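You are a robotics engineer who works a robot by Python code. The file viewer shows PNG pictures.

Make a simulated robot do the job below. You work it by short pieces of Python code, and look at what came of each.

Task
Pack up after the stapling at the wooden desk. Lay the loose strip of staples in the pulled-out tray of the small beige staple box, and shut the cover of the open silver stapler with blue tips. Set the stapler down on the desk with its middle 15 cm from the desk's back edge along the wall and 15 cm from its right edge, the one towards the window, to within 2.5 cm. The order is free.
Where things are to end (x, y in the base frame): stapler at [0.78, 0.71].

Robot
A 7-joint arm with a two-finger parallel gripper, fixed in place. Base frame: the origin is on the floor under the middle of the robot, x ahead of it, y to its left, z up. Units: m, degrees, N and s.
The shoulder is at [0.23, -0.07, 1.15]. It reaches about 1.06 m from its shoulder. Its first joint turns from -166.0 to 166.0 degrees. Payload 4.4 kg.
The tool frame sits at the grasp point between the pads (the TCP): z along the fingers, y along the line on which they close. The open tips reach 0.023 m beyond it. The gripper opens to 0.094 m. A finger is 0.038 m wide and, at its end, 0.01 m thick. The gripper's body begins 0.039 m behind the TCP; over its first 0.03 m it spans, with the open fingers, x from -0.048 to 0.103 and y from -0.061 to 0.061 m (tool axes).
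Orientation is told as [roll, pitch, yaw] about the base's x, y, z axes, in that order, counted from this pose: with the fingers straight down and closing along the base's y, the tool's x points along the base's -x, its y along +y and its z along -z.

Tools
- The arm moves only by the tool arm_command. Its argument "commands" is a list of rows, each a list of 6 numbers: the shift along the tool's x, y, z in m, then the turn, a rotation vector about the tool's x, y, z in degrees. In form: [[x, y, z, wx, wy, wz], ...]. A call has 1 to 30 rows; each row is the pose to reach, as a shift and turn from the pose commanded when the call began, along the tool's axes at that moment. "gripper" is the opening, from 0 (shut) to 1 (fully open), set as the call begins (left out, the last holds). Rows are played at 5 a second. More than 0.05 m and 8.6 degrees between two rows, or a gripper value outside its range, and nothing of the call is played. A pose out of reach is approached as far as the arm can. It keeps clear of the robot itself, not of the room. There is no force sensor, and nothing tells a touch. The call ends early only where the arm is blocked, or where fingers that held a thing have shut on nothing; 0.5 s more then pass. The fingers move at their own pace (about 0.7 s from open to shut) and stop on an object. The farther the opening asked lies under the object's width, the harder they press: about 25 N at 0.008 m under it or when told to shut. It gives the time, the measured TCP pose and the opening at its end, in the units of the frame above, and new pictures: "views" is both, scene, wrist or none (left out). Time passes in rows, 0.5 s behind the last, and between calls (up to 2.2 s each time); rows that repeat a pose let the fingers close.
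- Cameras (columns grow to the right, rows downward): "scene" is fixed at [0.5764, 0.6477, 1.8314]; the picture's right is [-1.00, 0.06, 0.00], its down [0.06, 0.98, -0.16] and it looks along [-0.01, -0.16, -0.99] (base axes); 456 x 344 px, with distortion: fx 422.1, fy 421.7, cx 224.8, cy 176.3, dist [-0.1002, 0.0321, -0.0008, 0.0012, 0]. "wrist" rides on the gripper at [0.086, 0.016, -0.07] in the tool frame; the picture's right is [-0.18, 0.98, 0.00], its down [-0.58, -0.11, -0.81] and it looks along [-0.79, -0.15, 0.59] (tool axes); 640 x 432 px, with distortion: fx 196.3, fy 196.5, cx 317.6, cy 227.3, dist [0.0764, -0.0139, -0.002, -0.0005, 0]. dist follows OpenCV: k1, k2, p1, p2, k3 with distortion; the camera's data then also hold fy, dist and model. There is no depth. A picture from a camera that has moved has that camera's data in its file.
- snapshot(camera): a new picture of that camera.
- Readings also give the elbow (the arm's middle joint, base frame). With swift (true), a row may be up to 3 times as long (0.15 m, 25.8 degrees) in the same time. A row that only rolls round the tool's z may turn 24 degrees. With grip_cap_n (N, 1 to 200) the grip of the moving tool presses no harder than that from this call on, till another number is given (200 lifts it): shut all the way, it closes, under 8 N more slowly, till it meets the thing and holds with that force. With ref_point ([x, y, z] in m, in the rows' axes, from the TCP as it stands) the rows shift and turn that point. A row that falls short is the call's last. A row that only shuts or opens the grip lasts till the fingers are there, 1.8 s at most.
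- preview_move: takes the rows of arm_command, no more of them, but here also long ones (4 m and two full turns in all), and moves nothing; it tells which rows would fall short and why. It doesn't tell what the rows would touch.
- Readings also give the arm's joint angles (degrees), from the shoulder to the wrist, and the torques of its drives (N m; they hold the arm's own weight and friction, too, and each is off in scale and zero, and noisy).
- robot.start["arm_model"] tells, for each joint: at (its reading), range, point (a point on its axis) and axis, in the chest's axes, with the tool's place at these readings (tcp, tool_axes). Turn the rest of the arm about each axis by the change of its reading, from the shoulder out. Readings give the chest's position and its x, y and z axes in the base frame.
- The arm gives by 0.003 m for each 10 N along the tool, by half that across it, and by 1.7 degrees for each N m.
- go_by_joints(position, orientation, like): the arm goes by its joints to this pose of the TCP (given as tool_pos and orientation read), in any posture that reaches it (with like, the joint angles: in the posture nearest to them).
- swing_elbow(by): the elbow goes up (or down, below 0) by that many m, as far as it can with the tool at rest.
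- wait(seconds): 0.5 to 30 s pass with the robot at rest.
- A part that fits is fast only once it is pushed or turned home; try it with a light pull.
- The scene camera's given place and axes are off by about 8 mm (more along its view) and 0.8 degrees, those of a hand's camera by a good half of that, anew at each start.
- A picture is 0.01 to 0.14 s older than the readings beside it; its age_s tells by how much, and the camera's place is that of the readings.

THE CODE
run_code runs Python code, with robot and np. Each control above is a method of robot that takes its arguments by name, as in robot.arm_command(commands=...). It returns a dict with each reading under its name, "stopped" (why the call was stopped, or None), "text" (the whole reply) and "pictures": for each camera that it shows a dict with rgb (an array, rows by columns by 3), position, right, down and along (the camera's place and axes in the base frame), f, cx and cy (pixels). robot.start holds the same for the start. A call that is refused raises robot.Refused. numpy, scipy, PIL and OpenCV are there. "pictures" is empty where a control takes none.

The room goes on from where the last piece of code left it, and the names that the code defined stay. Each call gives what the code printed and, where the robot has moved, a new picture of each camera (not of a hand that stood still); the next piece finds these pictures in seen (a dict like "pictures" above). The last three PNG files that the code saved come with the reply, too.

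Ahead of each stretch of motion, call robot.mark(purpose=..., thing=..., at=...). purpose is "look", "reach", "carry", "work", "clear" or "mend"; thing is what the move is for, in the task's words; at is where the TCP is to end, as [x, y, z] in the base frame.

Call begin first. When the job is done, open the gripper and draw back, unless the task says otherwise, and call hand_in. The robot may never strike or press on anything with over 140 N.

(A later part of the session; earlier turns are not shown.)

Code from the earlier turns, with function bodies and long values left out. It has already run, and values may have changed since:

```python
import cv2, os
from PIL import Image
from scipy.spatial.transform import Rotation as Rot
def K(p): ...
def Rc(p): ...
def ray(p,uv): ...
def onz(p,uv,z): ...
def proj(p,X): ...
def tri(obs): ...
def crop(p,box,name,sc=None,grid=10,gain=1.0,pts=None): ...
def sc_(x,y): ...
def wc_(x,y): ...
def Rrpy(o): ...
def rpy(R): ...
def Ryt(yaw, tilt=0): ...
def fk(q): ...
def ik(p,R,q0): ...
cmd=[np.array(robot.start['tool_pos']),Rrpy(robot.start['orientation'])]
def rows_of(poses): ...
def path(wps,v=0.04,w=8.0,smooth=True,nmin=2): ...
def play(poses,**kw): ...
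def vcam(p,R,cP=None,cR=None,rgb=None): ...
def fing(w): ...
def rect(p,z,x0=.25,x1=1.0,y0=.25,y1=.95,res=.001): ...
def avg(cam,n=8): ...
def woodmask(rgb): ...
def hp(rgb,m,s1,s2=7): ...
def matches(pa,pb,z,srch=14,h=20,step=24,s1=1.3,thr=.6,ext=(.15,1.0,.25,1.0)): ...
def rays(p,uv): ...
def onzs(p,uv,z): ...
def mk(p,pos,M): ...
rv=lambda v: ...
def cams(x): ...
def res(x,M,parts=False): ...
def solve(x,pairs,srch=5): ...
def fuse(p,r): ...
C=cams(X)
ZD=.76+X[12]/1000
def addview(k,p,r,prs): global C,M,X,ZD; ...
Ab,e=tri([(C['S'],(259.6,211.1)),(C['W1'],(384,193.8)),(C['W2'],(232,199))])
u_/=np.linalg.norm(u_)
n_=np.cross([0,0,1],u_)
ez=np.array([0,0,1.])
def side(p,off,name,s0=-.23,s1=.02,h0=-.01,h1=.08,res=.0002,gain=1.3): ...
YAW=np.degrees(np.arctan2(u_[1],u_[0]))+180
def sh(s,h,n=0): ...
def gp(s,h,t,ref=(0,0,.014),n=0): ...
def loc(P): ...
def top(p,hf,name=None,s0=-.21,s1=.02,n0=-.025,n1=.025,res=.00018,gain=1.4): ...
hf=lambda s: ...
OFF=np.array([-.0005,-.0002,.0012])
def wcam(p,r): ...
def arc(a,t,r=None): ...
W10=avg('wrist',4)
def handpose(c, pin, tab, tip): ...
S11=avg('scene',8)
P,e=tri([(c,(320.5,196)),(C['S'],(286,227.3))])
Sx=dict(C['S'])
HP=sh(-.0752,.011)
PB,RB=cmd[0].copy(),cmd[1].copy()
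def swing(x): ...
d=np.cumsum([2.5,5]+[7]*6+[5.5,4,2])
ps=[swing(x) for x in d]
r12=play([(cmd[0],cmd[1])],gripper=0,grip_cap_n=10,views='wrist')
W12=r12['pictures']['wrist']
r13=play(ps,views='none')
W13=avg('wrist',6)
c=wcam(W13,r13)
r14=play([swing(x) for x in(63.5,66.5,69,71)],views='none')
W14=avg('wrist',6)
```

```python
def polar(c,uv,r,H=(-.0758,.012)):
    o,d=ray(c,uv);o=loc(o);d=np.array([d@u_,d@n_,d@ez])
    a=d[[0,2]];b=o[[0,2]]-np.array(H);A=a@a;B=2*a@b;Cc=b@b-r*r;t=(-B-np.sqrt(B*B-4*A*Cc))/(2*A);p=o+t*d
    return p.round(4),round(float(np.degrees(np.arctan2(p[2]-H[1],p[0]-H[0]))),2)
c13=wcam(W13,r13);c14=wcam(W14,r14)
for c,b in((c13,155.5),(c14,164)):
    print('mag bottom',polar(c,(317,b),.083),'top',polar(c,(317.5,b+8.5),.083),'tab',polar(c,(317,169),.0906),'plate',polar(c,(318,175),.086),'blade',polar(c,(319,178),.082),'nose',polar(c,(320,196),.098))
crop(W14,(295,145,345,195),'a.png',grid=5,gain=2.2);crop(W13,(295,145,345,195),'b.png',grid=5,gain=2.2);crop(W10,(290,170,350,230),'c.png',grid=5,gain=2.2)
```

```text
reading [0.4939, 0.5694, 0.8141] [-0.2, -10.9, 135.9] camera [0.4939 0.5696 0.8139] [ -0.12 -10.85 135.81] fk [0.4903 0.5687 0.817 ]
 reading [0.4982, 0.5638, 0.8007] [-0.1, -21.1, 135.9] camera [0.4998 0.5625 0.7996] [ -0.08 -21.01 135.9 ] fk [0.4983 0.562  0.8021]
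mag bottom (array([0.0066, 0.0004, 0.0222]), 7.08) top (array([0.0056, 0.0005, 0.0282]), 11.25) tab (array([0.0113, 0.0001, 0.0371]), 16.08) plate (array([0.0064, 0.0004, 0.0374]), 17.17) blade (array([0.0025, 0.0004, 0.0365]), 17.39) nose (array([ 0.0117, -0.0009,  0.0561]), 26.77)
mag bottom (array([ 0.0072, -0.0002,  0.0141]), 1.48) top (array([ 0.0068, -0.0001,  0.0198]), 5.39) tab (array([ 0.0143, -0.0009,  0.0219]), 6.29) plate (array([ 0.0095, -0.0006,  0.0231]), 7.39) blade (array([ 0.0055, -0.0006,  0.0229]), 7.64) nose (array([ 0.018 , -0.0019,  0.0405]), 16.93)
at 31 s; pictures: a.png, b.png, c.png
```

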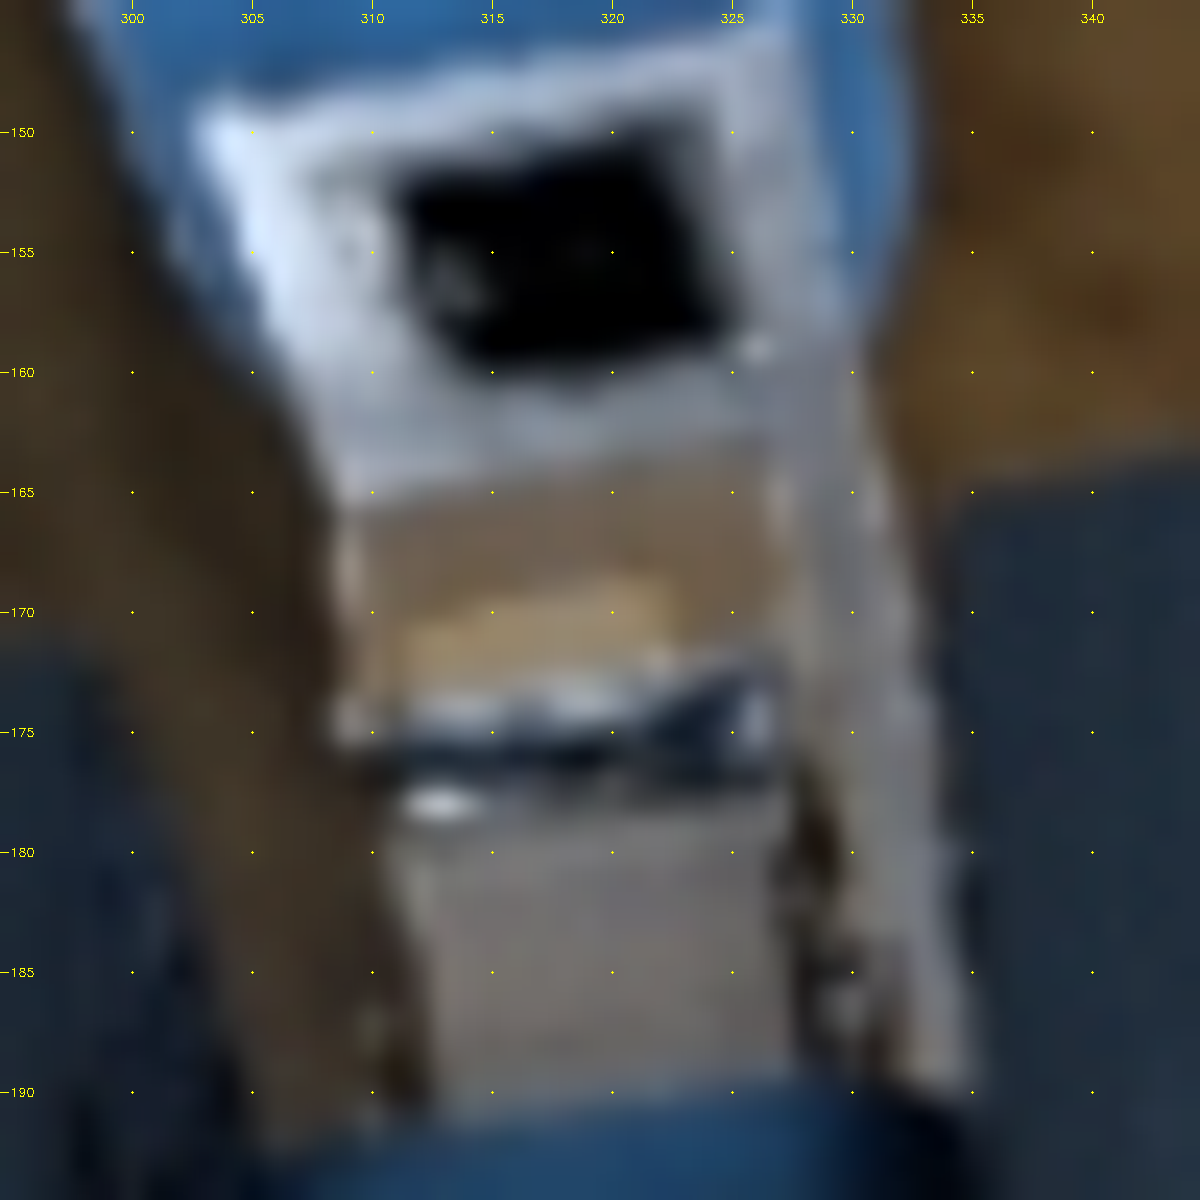

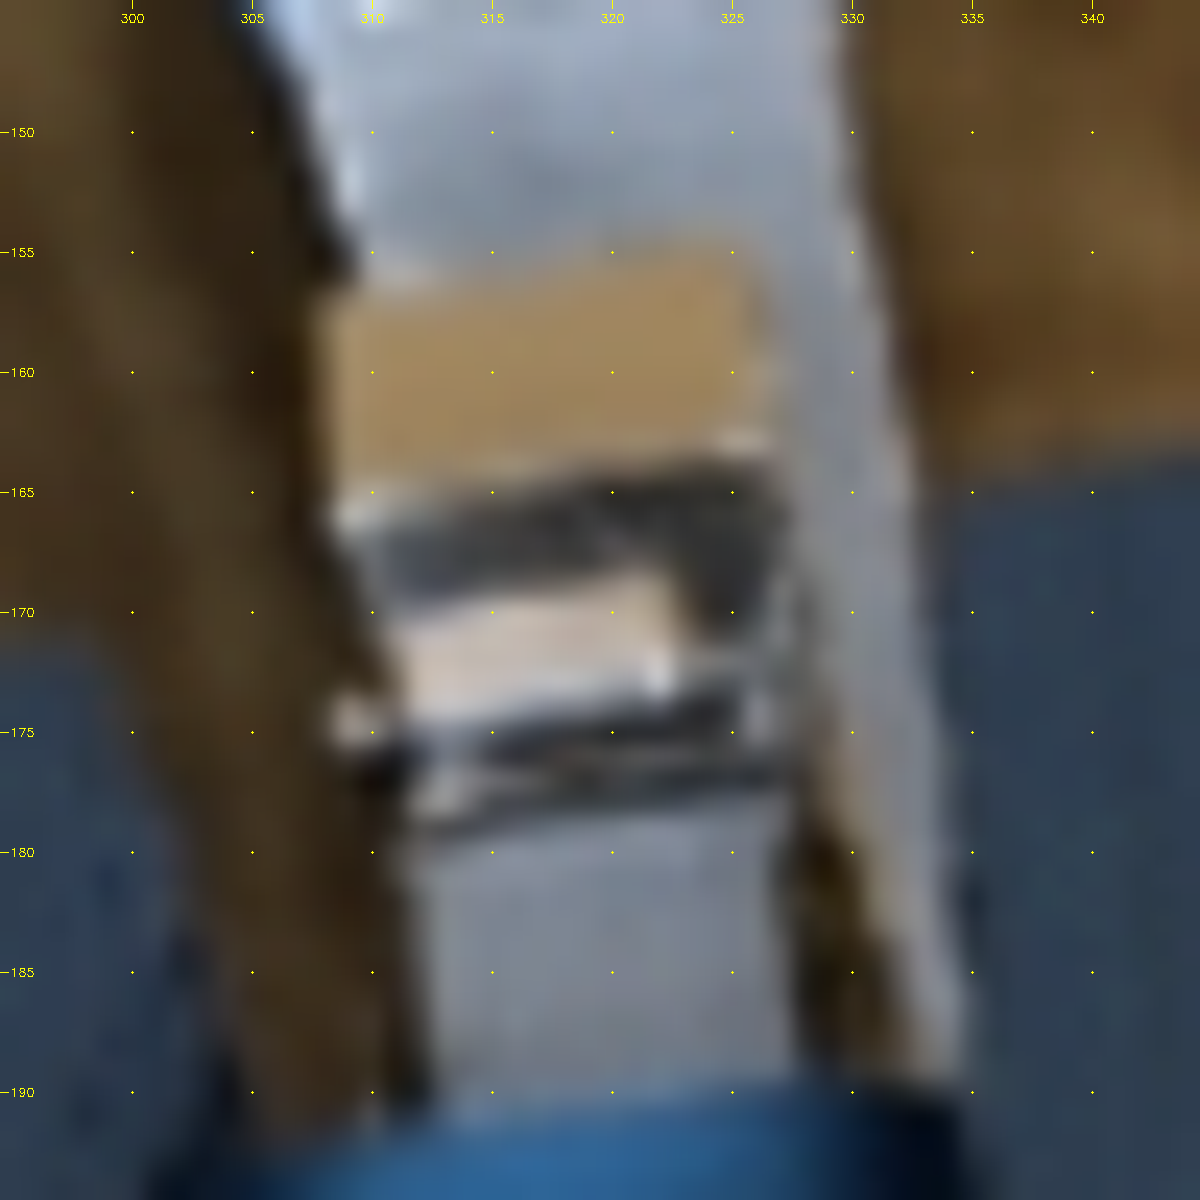

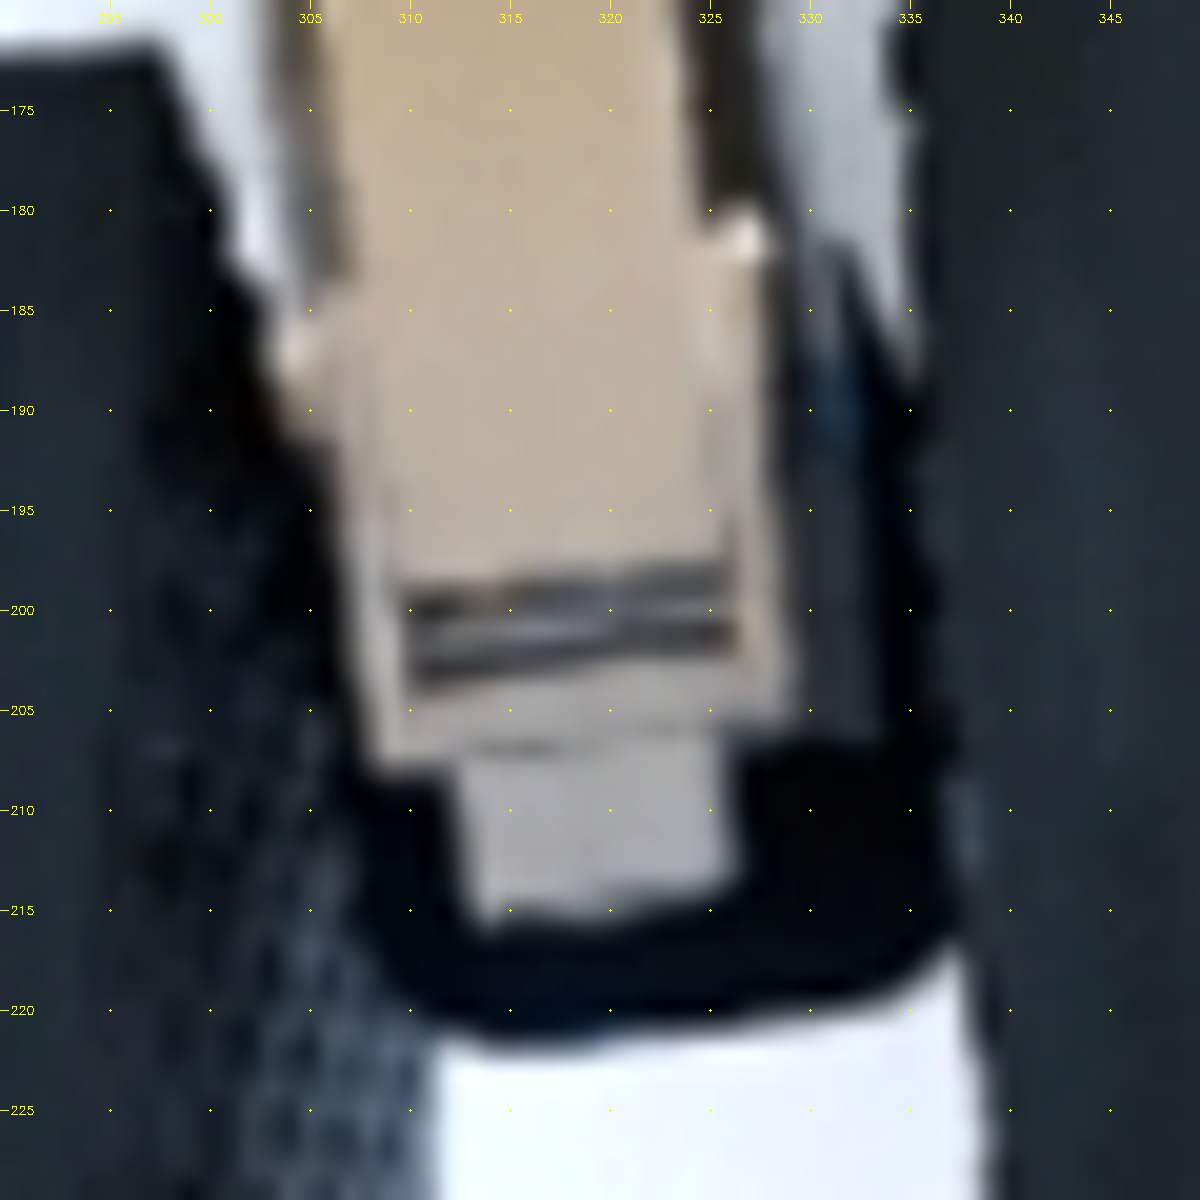

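```python
robot.mark(purpose="work",thing="cover of the stapler",at=swing(76)[0].tolist())
r15=play([swing(x) for x in(73,75,76)],views='none')
W15=avg('wrist',6)
crop(W15,(295,145,345,195),'a.png',grid=5,gain=2.2);crop(W15,(270,110,380,230),'b.png',grid=10,gain=1.8)
```

```text
n 3 stopped None t 31.6 pos [0.5017, 0.5606, 0.794] ori [0.0, -25.8, 135.8] w 0.0189 
 cmd [0.5027 0.5614 0.7928] [ -0.  -26.  135.6] 
 q [-32.4, 76.1, 43.4, 88.4, -39.2, 26.0, -54.2] 
 tau [-3.77, -35.28, 10.98, -4.57, 0.45, 0.45, 0.23]
at 32 s; pictures: scene, wrist, a.png, b.png
```

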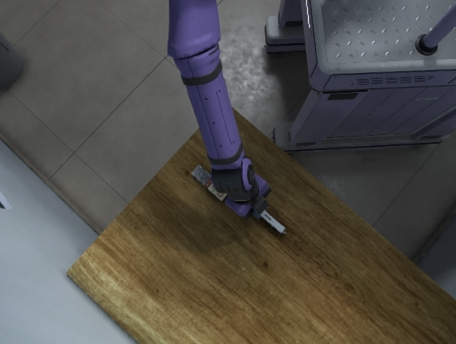

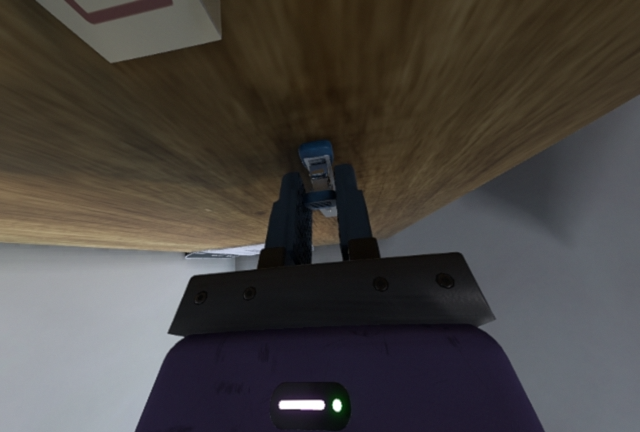

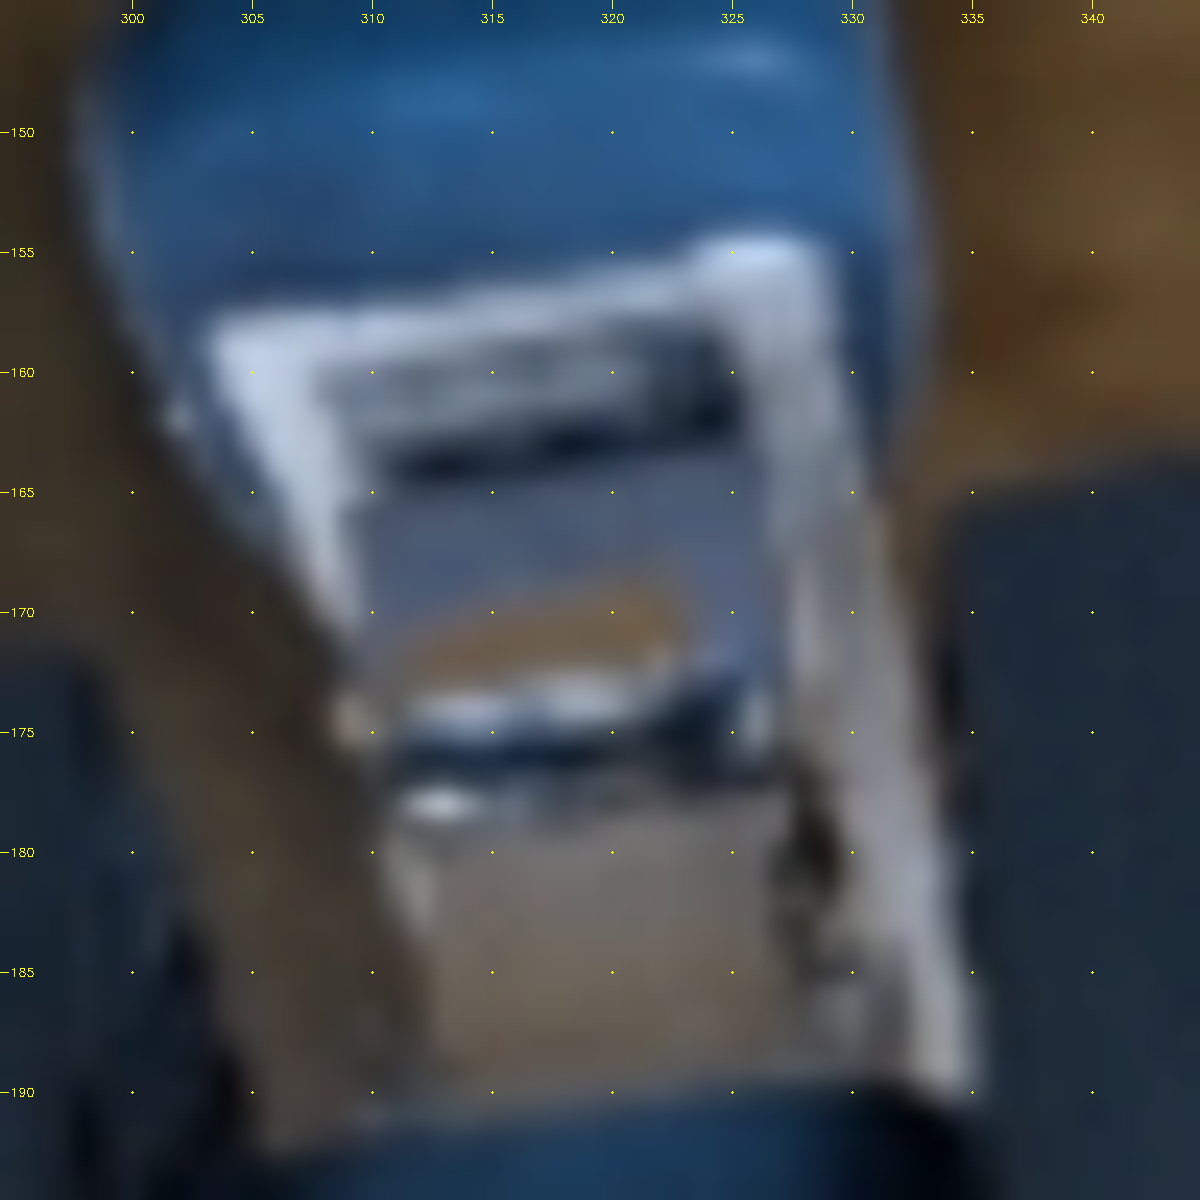

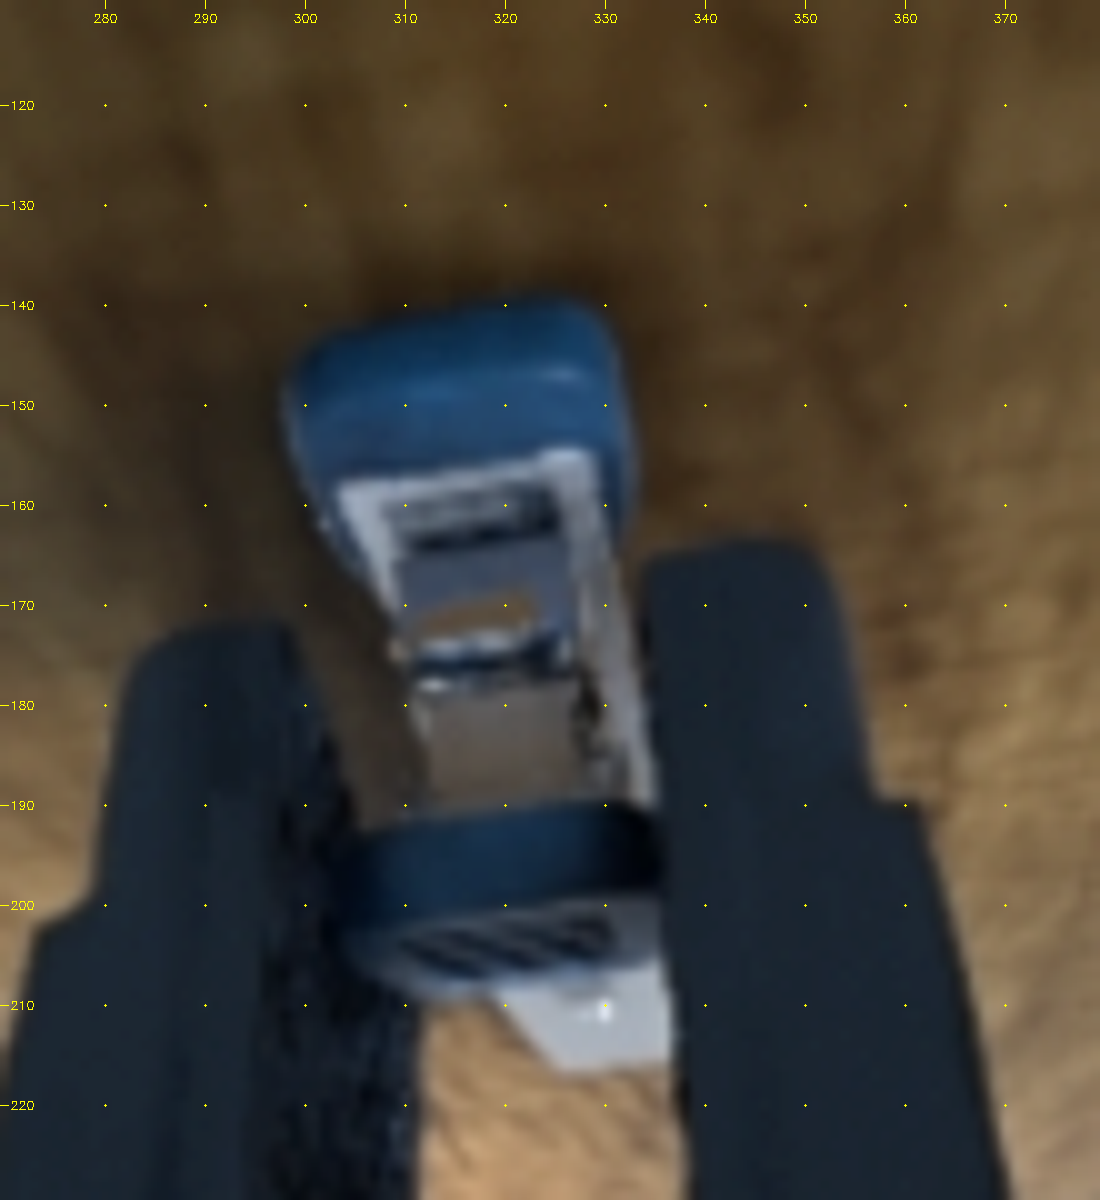

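```python
robot.mark(purpose="work",thing="cover of the stapler",at=swing(61)[0].tolist())
r16=play([swing(x) for x in(77.3,77.8,76,72,67.5,63.5,61)],views='none')
W16=avg('wrist',6)
crop(W16,(295,145,345,195),'a.png',grid=5,gain=2.2);crop(W16,(270,110,380,230),'b.png',grid=10,gain=1.8)
```

```text
n 7 stopped None t 33.4 pos [0.495, 0.5695, 0.8156] ori [0.1, -11.2, 135.8] w 0.0189 
 cmd [0.4942 0.5696 0.8145] [ -0.  -11.  135.6] 
 q [-43.2, 68.8, 33.9, 86.9, -40.4, 32.6, -44.3] 
 tau [-2.95, -36.8, 8.72, -6.27, 0.28, 0.47, 0.18]
at 33 s; pictures: scene, wrist, a.png, b.png
```

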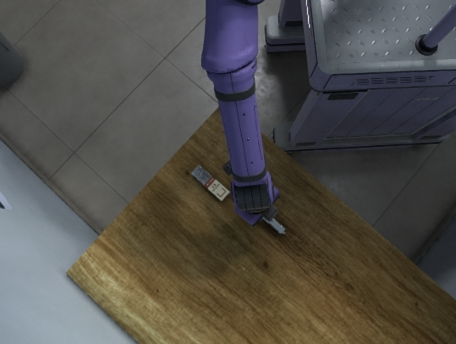

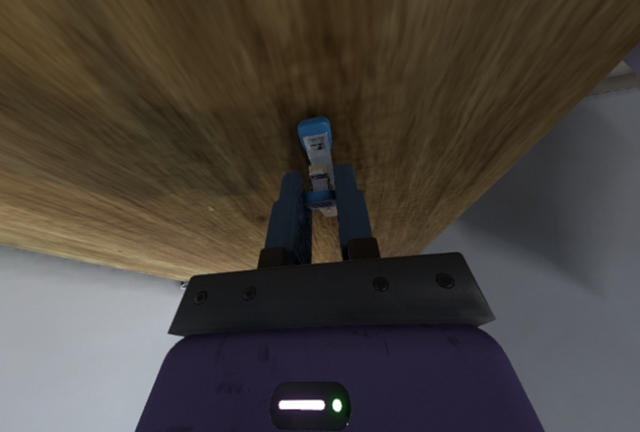

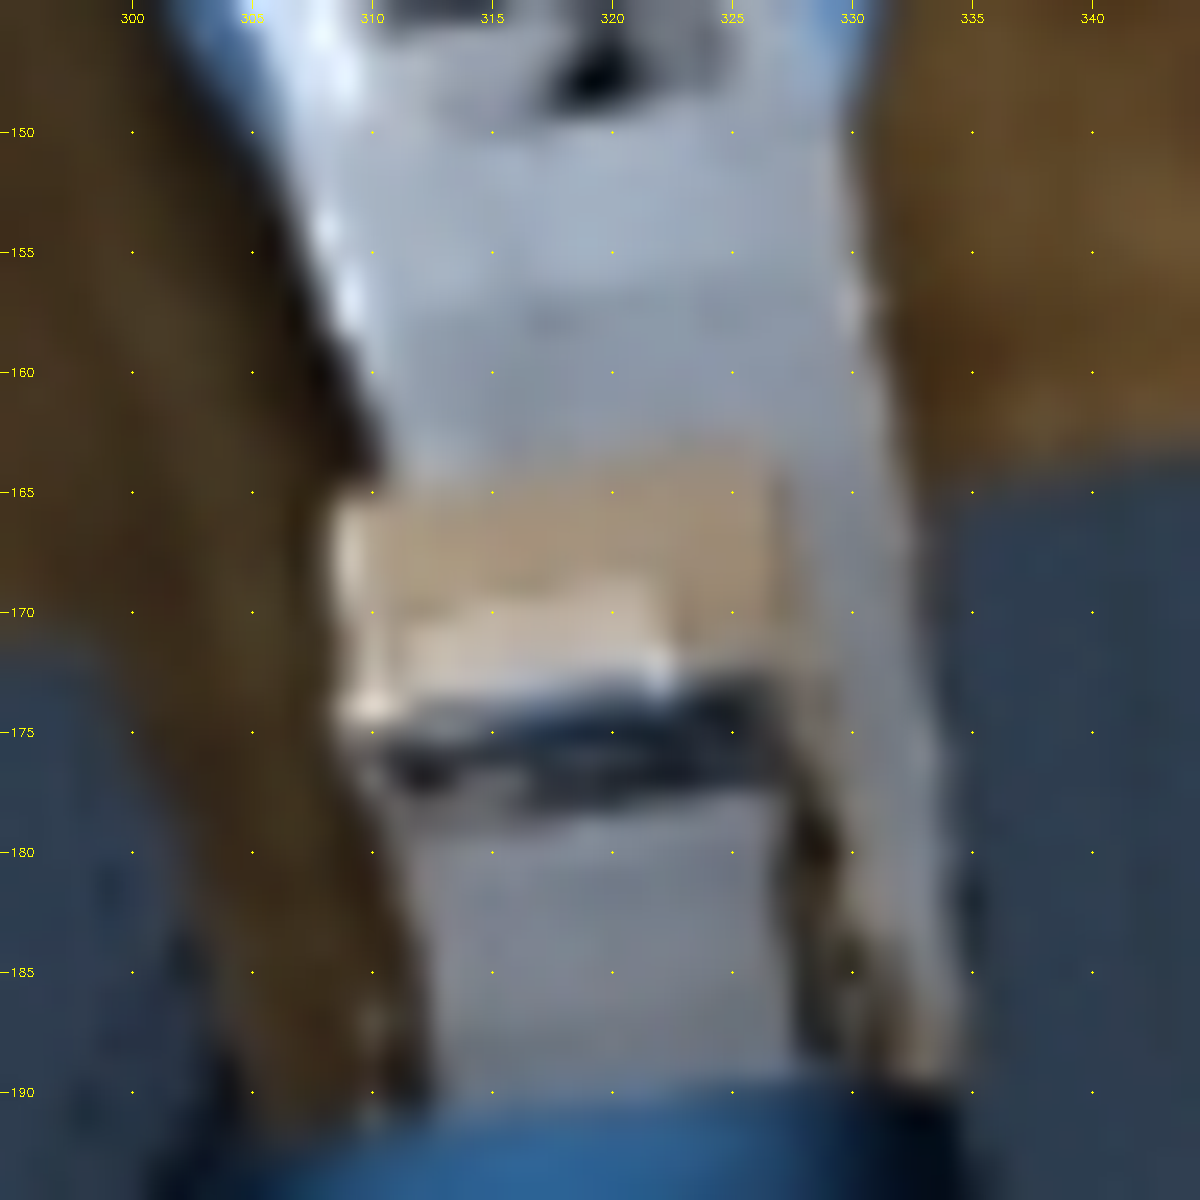

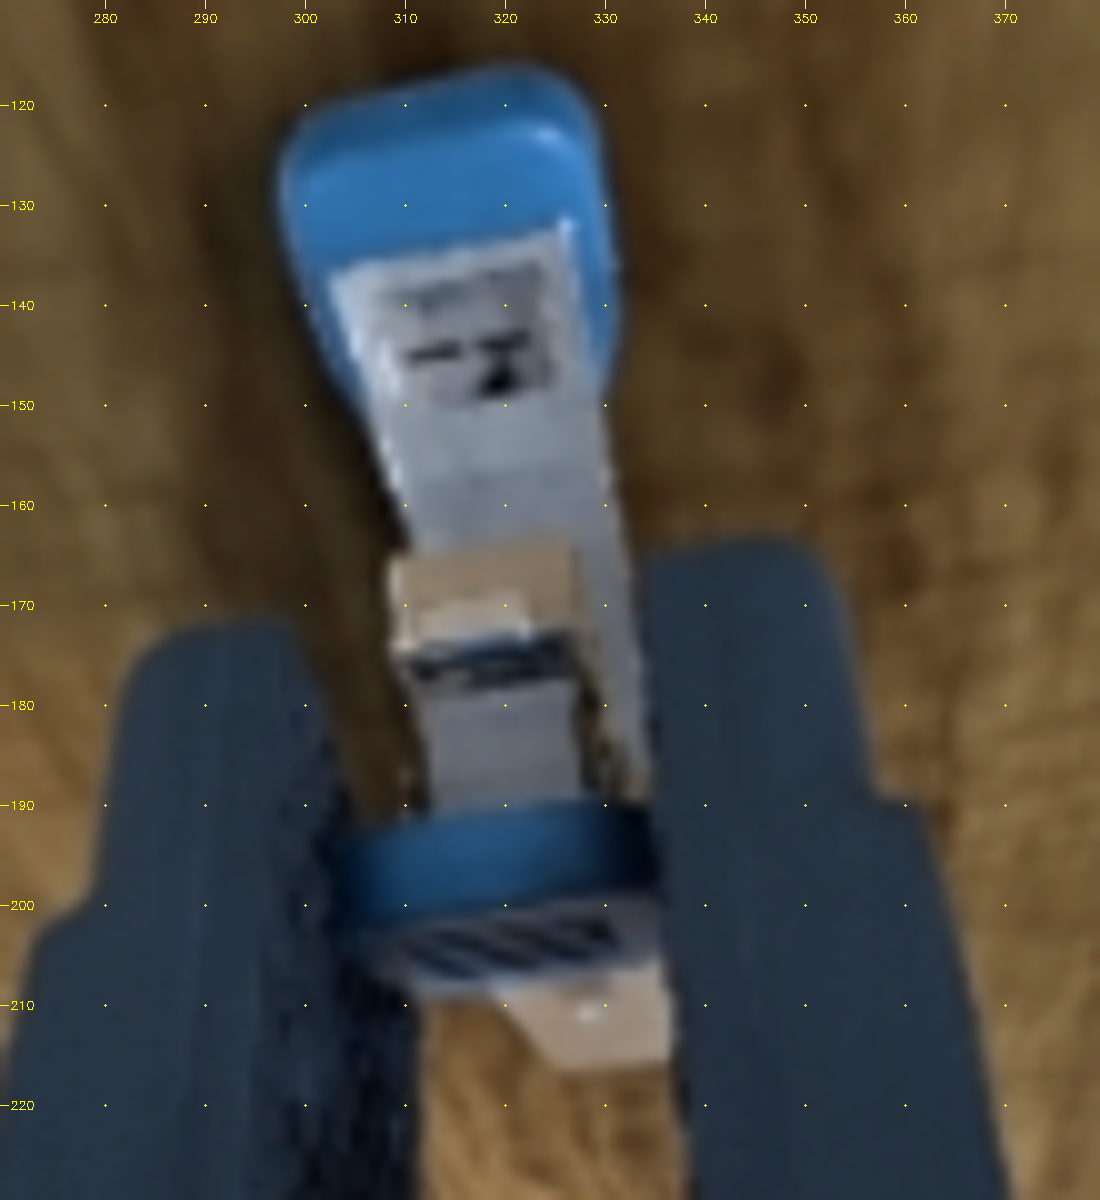

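```python
from scipy.ndimage import map_coordinates
def edge(c,P0,P1,half=.02):
    P0,P1=np.array(P0),np.array(P1);t=(P1-P0)/np.linalg.norm(P1-P0);nn=np.array([-t[1],t[0]]);out=[]
    im=c['rgb'].astype(float);f=im[...,0]-im[...,2]
    for a in np.linspace(0,1,40):
        ds=np.arange(-half,half,.0003);Q=P0+a*(P1-P0)+np.outer(ds,nn);uv=proj(c,np.c_[Q,np.full(len(Q),ZD)])
        v=map_coordinates(f,uv.T[::-1],order=1);m=(v[:25].mean()+v[-25:].mean())/2;i=25+np.argmin(abs(v[25:-25]-m));out.append(Q[i])
    out=np.array(out);vx,vy,x0,y0=cv2.fitLine(out.astype('f')*1000,cv2.DIST_HUBER,0,.001,.001).ravel();return np.array([x0,y0])/1000,np.array([vx,vy])
for k in('S','W'):
    pr,tr=edge(C[k],(.66,.365),(.95,.662));pb,tb=edge(C[k],(.96,.72),(.80,.875) if k=='S' else (.87,.81))
    nr=np.array([-tr[1],tr[0]]);nr*=np.sign(nr@(np.array([.78,.71])-pr));nb=np.array([-tb[1],tb[0]]);nb*=np.sign(nb@(np.array([.78,.71])-pb))
    A=np.array([nr,nb]);print(k,'corner',np.linalg.solve(A,[nr@pr,nb@pb]),'target',np.linalg.solve(A,[nr@pr+.15,nb@pb+.15]),np.degrees(np.arctan2(tr[1],tr[0])),np.degrees(np.arctan2(tb[1],tb[0])))
    if k=='S': EDG=(pr,nr,pb,nb)
MID=sh(-.032,0)
def placed(T,az,x=65,dz=0):
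    p,R=swing(x);Q=Rot.from_euler('z',az-YAW,degrees=True).as_matrix()
    return (np.array([T[0],T[1],MID[2]+dz])+Q@(p-MID),Q@R)
for T in((.78,.71),(.777,.706),(.774,.702),(.77,.696)):
    for az in(46,55):
        print(T,az,placed(T,az)[0],robot.preview_move(commands=rows_of([placed(T,az,dz=.04),placed(T,az)]))['text'])
```

```text
S corner [0.9881 0.7015] target [0.7758 0.7014] 44.965782 -44.91826
W corner [0.9867 0.7001] target [0.7751 0.7007] 44.976982 -45.29689
(0.78, 0.71) 46 [0.7544 0.6835 0.809 ] every row is in reach
(0.78, 0.71) 55 [0.7589 0.6798 0.809 ] every row is in reach
(0.777, 0.706) 46 [0.7514 0.6795 0.809 ] every row is in reach
(0.777, 0.706) 55 [0.7559 0.6758 0.809 ] every row is in reach
(0.774, 0.702) 46 [0.7484 0.6755 0.809 ] every row is in reach
(0.774, 0.702) 55 [0.7529 0.6718 0.809 ] every row is in reach
(0.77, 0.696) 46 [0.7444 0.6695 0.809 ] every row is in reach
(0.77, 0.696) 55 [0.7489 0.6658 0.809 ] every row is in reach
at 33 s; pictures: scene, wrist
```

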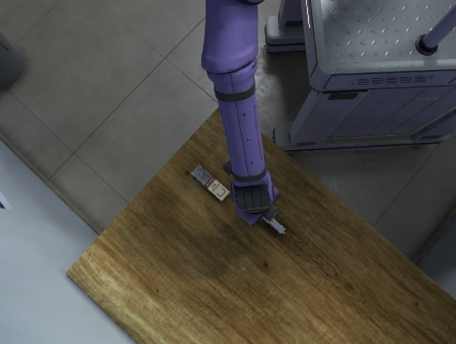

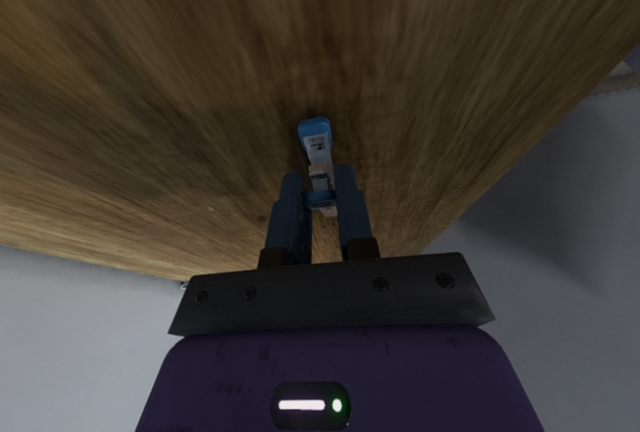

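```python
T=(.778,.705);g=placed(T,46,65.3)
p1,R1=swing(62)
w1=(p1+[.003,.002,.022],Rot.from_euler('z',-2,degrees=True).as_matrix()@R1)
w2=placed((.62,.655),91,63.5,.045)
w3=placed((.771,.702),47.5,65,.02)
ps=path([w1,w2,w3,placed(T,46,65.2,.005)],v=.028,w=7.5)+[placed(T,46,65.3,.0015),g]
for p,R in ps: print(p,rpy(R).round(1))
print(robot.preview_move(commands=rows_of(ps))['text'])
robot.mark(purpose="carry",thing="stapler",at=g[0].tolist())
r17=play(ps,gripper=0,grip_cap_n=22,views='none')
W17=avg('wrist',6);S17=avg('scene',8)
crop(W17,(270,110,380,230),'a.png',grid=10,gain=1.8)
crop(S17,(100,220,200,310),'b.png',grid=10,gain=1.5)
```

```text
[0.4958 0.5702 0.8273] [ -0.  -11.5 134.5]
[0.5017 0.5723 0.8384] [ -0.  -12.1 130.5]
[0.5163 0.5779 0.8447] [ -0.1 -12.4 123.2]
[0.5371 0.586  0.8495] [ -0.1 -12.6 115.9]
[0.5616 0.5956 0.8529] [ -0.1 -12.9 108.6]
[0.5872 0.6059 0.8551] [ -0.1 -13.1 101.3]
[0.6116 0.6157 0.856 ] [ -0.  -13.4  94. ]
[0.6334 0.6248 0.8559] [ -0.1 -13.6  86.7]
[0.6567 0.6346 0.8543] [ -0.1 -13.9  79.5]
[0.6805 0.6447 0.8512] [ -0.1 -14.1  72.2]
[0.7035 0.6547 0.8466] [ -0.1 -14.4  64.9]
[0.7241 0.664  0.8404] [ -0.1 -14.7  57.6]
[0.741  0.6722 0.8325] [ -0.  -14.9  50.3]
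[0.7492 0.6766 0.8234] [ -0.  -15.1  46.8]
[0.7523 0.6784 0.8137] [ -0.  -15.2  46. ]
[0.7522 0.6783 0.8101] [ -0.  -15.3  46. ]
[0.7522 0.6783 0.8086] [ -0.  -15.3  46. ]
every row is in reach
n 17 stopped None t 37.4 pos [0.7513, 0.6807, 0.8103] ori [-0.2, -15.1, 46.2] w 0.0184 
 cmd [0.7522 0.6783 0.8086] [ -0.  -15.3  46. ] 
 q [-53.9, 93.2, 13.1, 17.0, -17.8, 55.5, 13.6] 
 tau [-3.38, -45.11, 1.47, -11.95, 0.12, 0.32, 0.23]
at 37 s; pictures: scene, wrist, a.png, b.png
```

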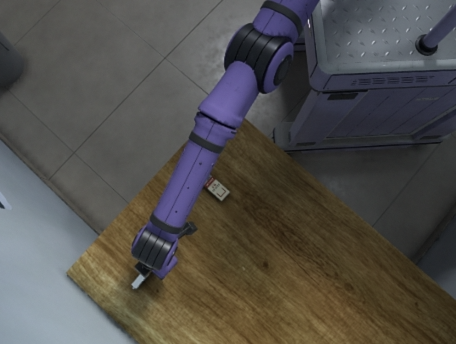

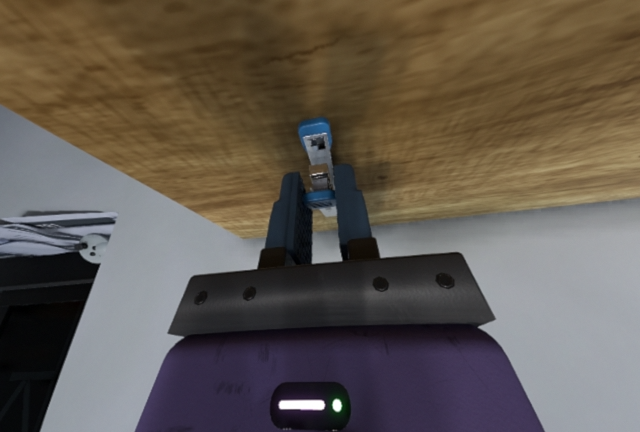

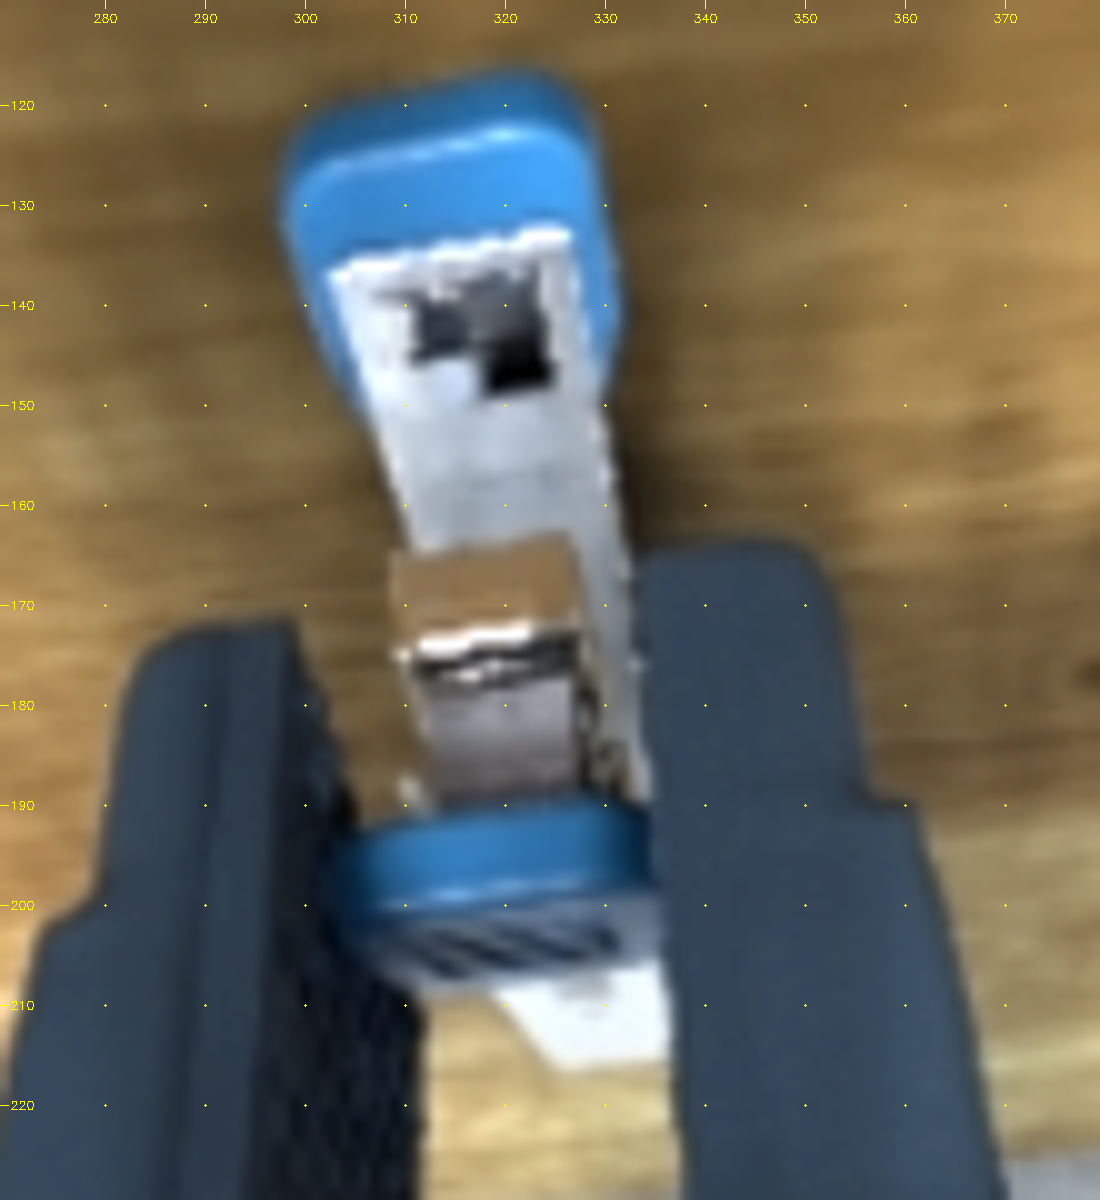

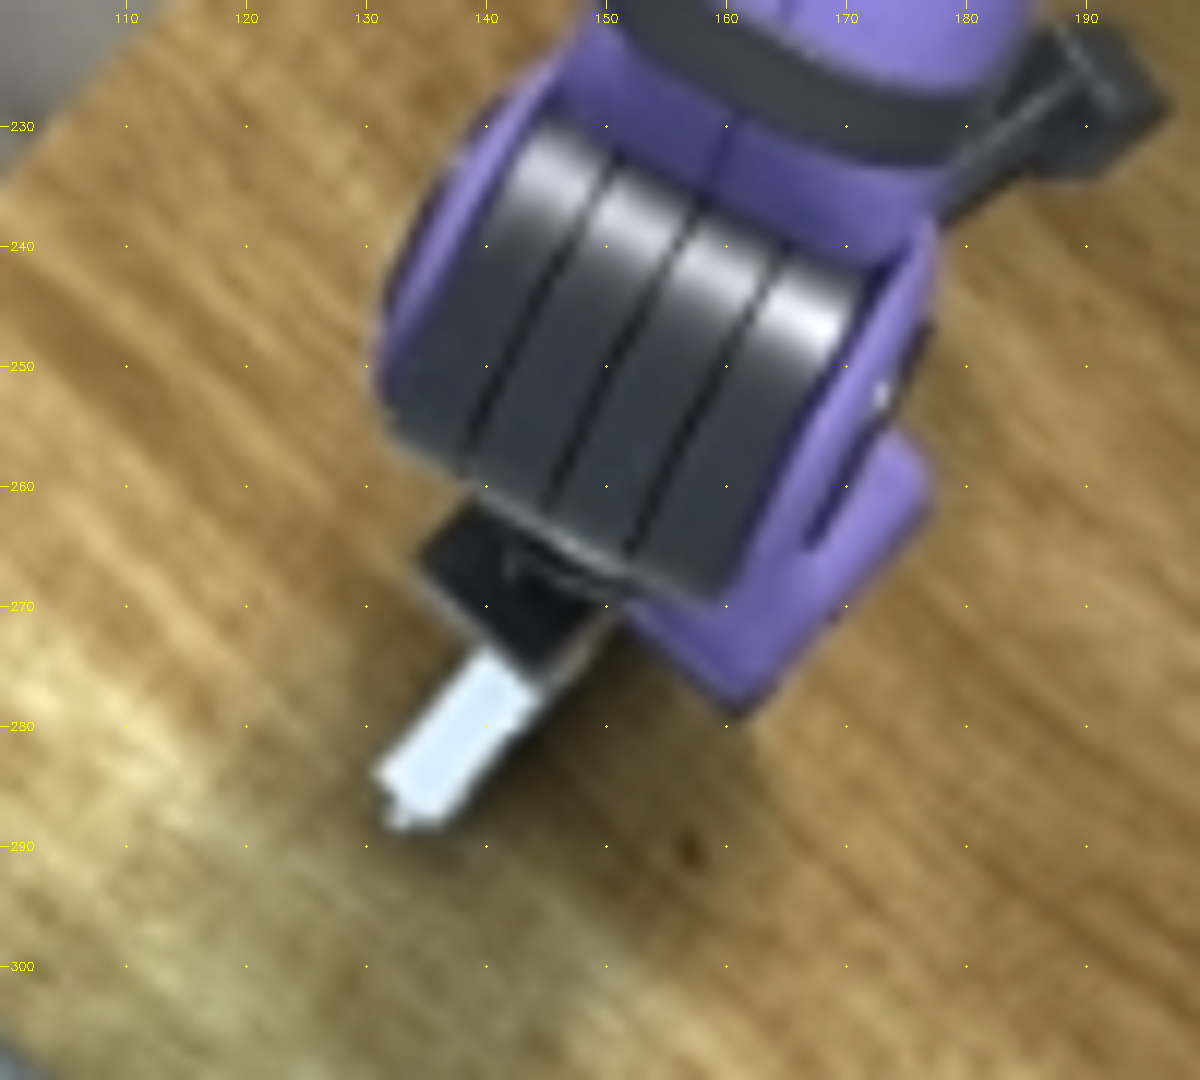

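```python
addview('W17',W17,r17,['S'])
g=(cmd[0]-[0,0,.002],cmd[1])
robot.mark(purpose="carry",thing="stapler",at=g[0].tolist())
r18=play([g],views='none')
W18=avg('wrist',4)
crop(W18,(270,110,380,230),'a.png',grid=10,gain=1.8)
```

```text
reading [0.7513, 0.6807, 0.8103] [-0.2, -15.1, 46.2] camera [0.7515 0.6805 0.8092] [ -0.19 -15.    46.17] fk [0.7494 0.679  0.8116]
{('W', 'S'): 95, ('W1', 'S'): 111, ('W2', 'S'): 79, ('W2', 'W1'): 15, ('W1', 'W'): 13, ('W3', 'S'): 34, ('W3', 'W2'): 33, ('W3', 'W1'): 2, ('W5', 'S'): 75, ('W5', 'W2'): 6, ('W5', 'W1'): 25, ('W5', 'W'): 49, ('W7', 'S'): 78, ('W7', 'W1'): 25, ('W7', 'W2'): 26, ('W8', 'S'): 57, ('W8', 'W7'): 73, ('W10', 'S'): 49, ('W10', 'W7'): 35, ('W10', 'W8'): 34, ('W11', 'S'): 160, ('W11', 'W7'): 42, ('W11', 'W2'): 59, ('W17', 'S'): 49} [0.04, 0.04, 0.05, 0.11, 0.12, 0.05, 0.16, 0.07, 0.05, 0.14, 0.05, 0.1, 0.04, 0.07, 0.06, 0.04, 0.04, 0.05, 0.09, 0.11, 0.04, 0.06, 0.08, 0.06, 0.9, 0.31, 0.37]
wrist [ 1.72 -2.31 -0.   -0.24 -0.47  0.19] [0.35 0.24 0.53 0.04 0.05 0.07] 
scene [  0.66   0.63 -10.33   0.47  -0.22   0.04] 
z [-10.43  -0.05  -0.32] [0.63 0.21 0.47] 
 [[-0.9   0.88 -0.23  0.04 -0.01  0.03]
 [-0.66 -0.7  -0.02 -0.08 -0.07  0.06]
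 [ 0.7   0.04 -0.47  0.07  0.01 -0.03]
 [ 0.72 -0.73  0.42  0.02 -0.01  0.07]
 [ 0.45  0.42 -0.24  0.04  0.04  0.01]
 [-0.08  0.3   0.93 -0.01 -0.05 -0.07]
 [ 0.29 -0.13  0.84 -0.01 -0.04 -0.04]
 [ 0.51 -0.27 -1.56 -0.03  0.06  0.03]
 [-0.27  0.58  0.38 -0.04 -0.04 -0.01]
 [-0.92 -0.39 -0.2   0.07  0.03 -0.01]]
ZD 0.7495670073219398 tcp [0.7505 0.6802 0.8096] [ -0.1201 -15.0766  46.1517] above 0.060007162443816986 tcp-cmd [-0.0017  0.0019  0.001 ]
n 1 stopped None t 37.9 pos [0.7504, 0.6793, 0.8073] ori [-0.2, -15.1, 46.2] w 0.0184 
 cmd [0.7522 0.6783 0.8066] [ -0.  -15.3  46. ] 
 q [-53.7, 92.3, 12.9, 19.2, -17.9, 54.3, 14.0] 
 tau [-2.97, -43.57, 1.64, -11.63, 0.15, 0.41, 0.21]
at 38 s; pictures: scene, wrist, a.png
```

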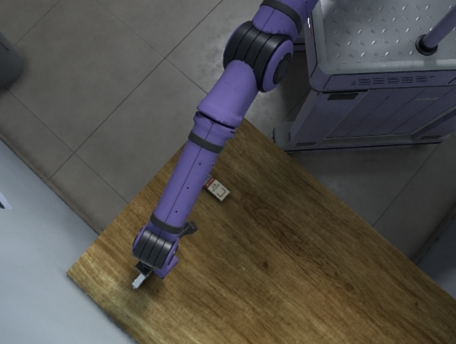

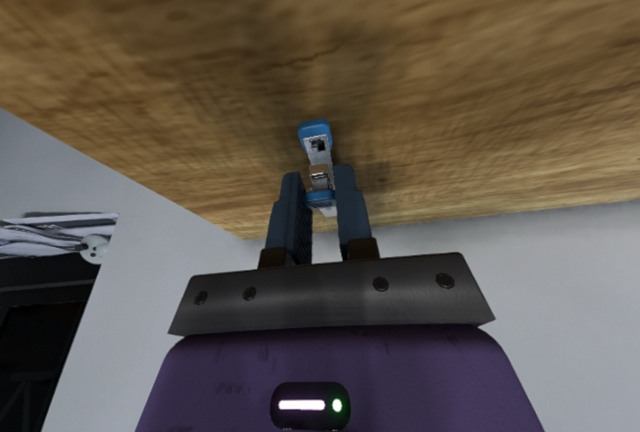

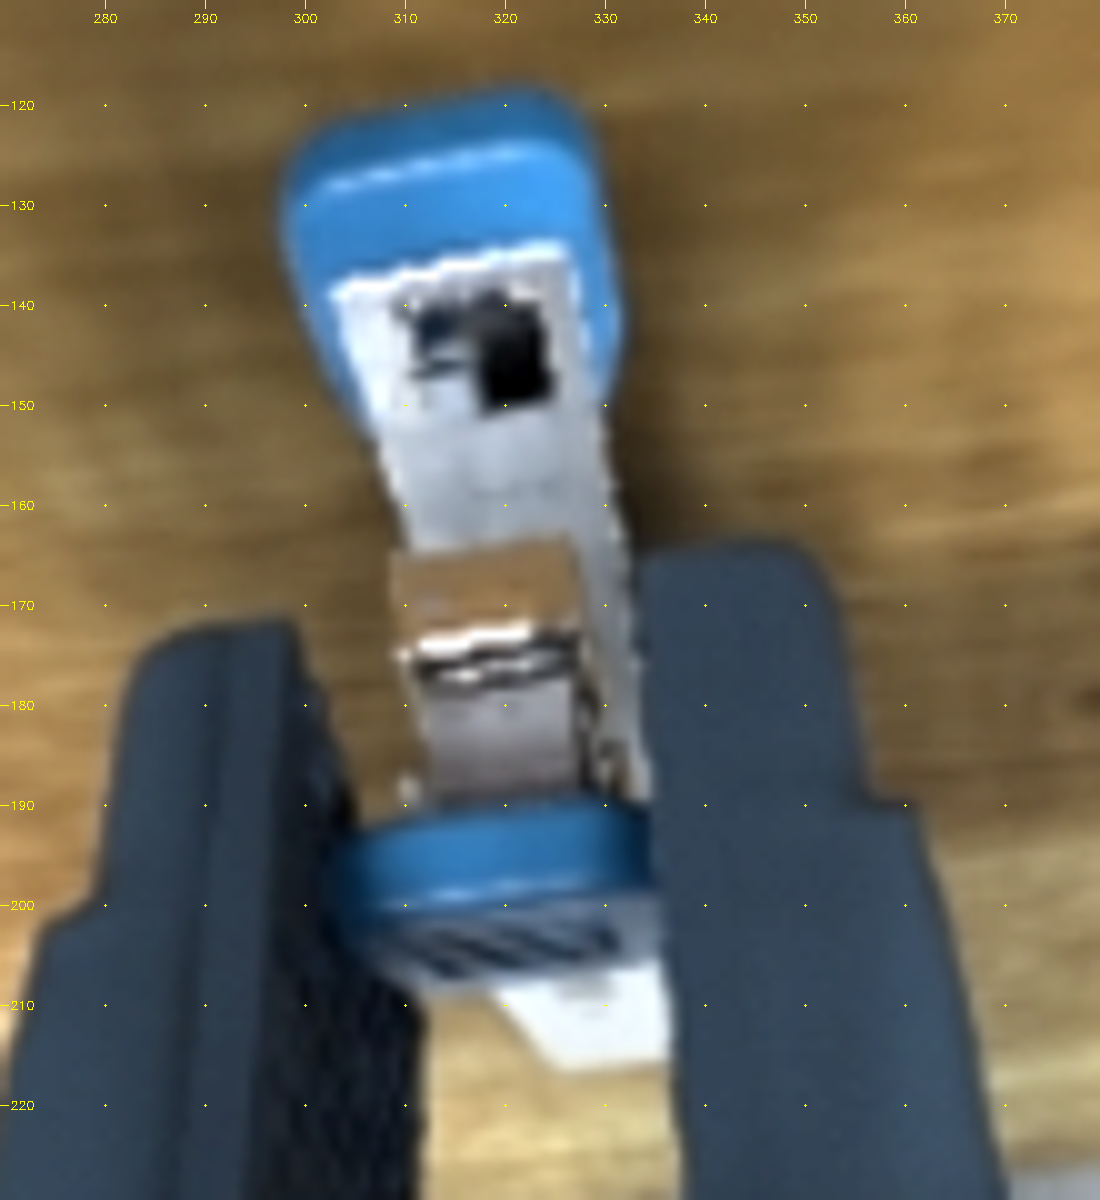

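```python
e=np.array([.58,.62,.92])
robot.mark(purpose="clear",thing="stapler",at=e.tolist())
p0,R_=cmd[0].copy(),cmd[1].copy()
r19=play([(p0,R_)],gripper=.6,views='none')
assert r19['width']>.045
r20=play(path([(p0+[-.014,-.014,.04],R_),(e,R_)],v=.035),gripper=1,views='none')
W20=avg('wrist',6);S20=avg('scene',12)
crop(S20,(115,150,245,305),'a.png',grid=10,gain=1.5)
crop(W20,(220,130,360,260),'b.png',grid=10,gain=1.3)
```

```text
n 1 stopped None t 38.7 pos [0.7498, 0.6793, 0.807] ori [0.1, -15.3, 46.1] w 0.0564 
 cmd [0.7522 0.6783 0.8066] [ -0.  -15.3  46. ] 
 q [-53.5, 91.6, 13.0, 20.9, -17.9, 53.0, 14.2] 
 tau [-3.23, -44.71, 1.62, -12.15, 0.16, 0.42, 0.21]
n 9 stopped None t 41.0 pos [0.5764, 0.6202, 0.9195] ori [0.1, -15.3, 46.1] w 0.0935 
 cmd [0.58 0.62 0.92] [ -0.  -15.3  46. ] 
 q [-60.1, 57.5, 7.0, 80.1, -21.2, 29.3, 34.3] 
 tau [-3.06, -38.07, 2.24, -10.0, 0.21, 0.5, 0.19]
at 41 s; pictures: scene, wrist, a.png, b.png
```

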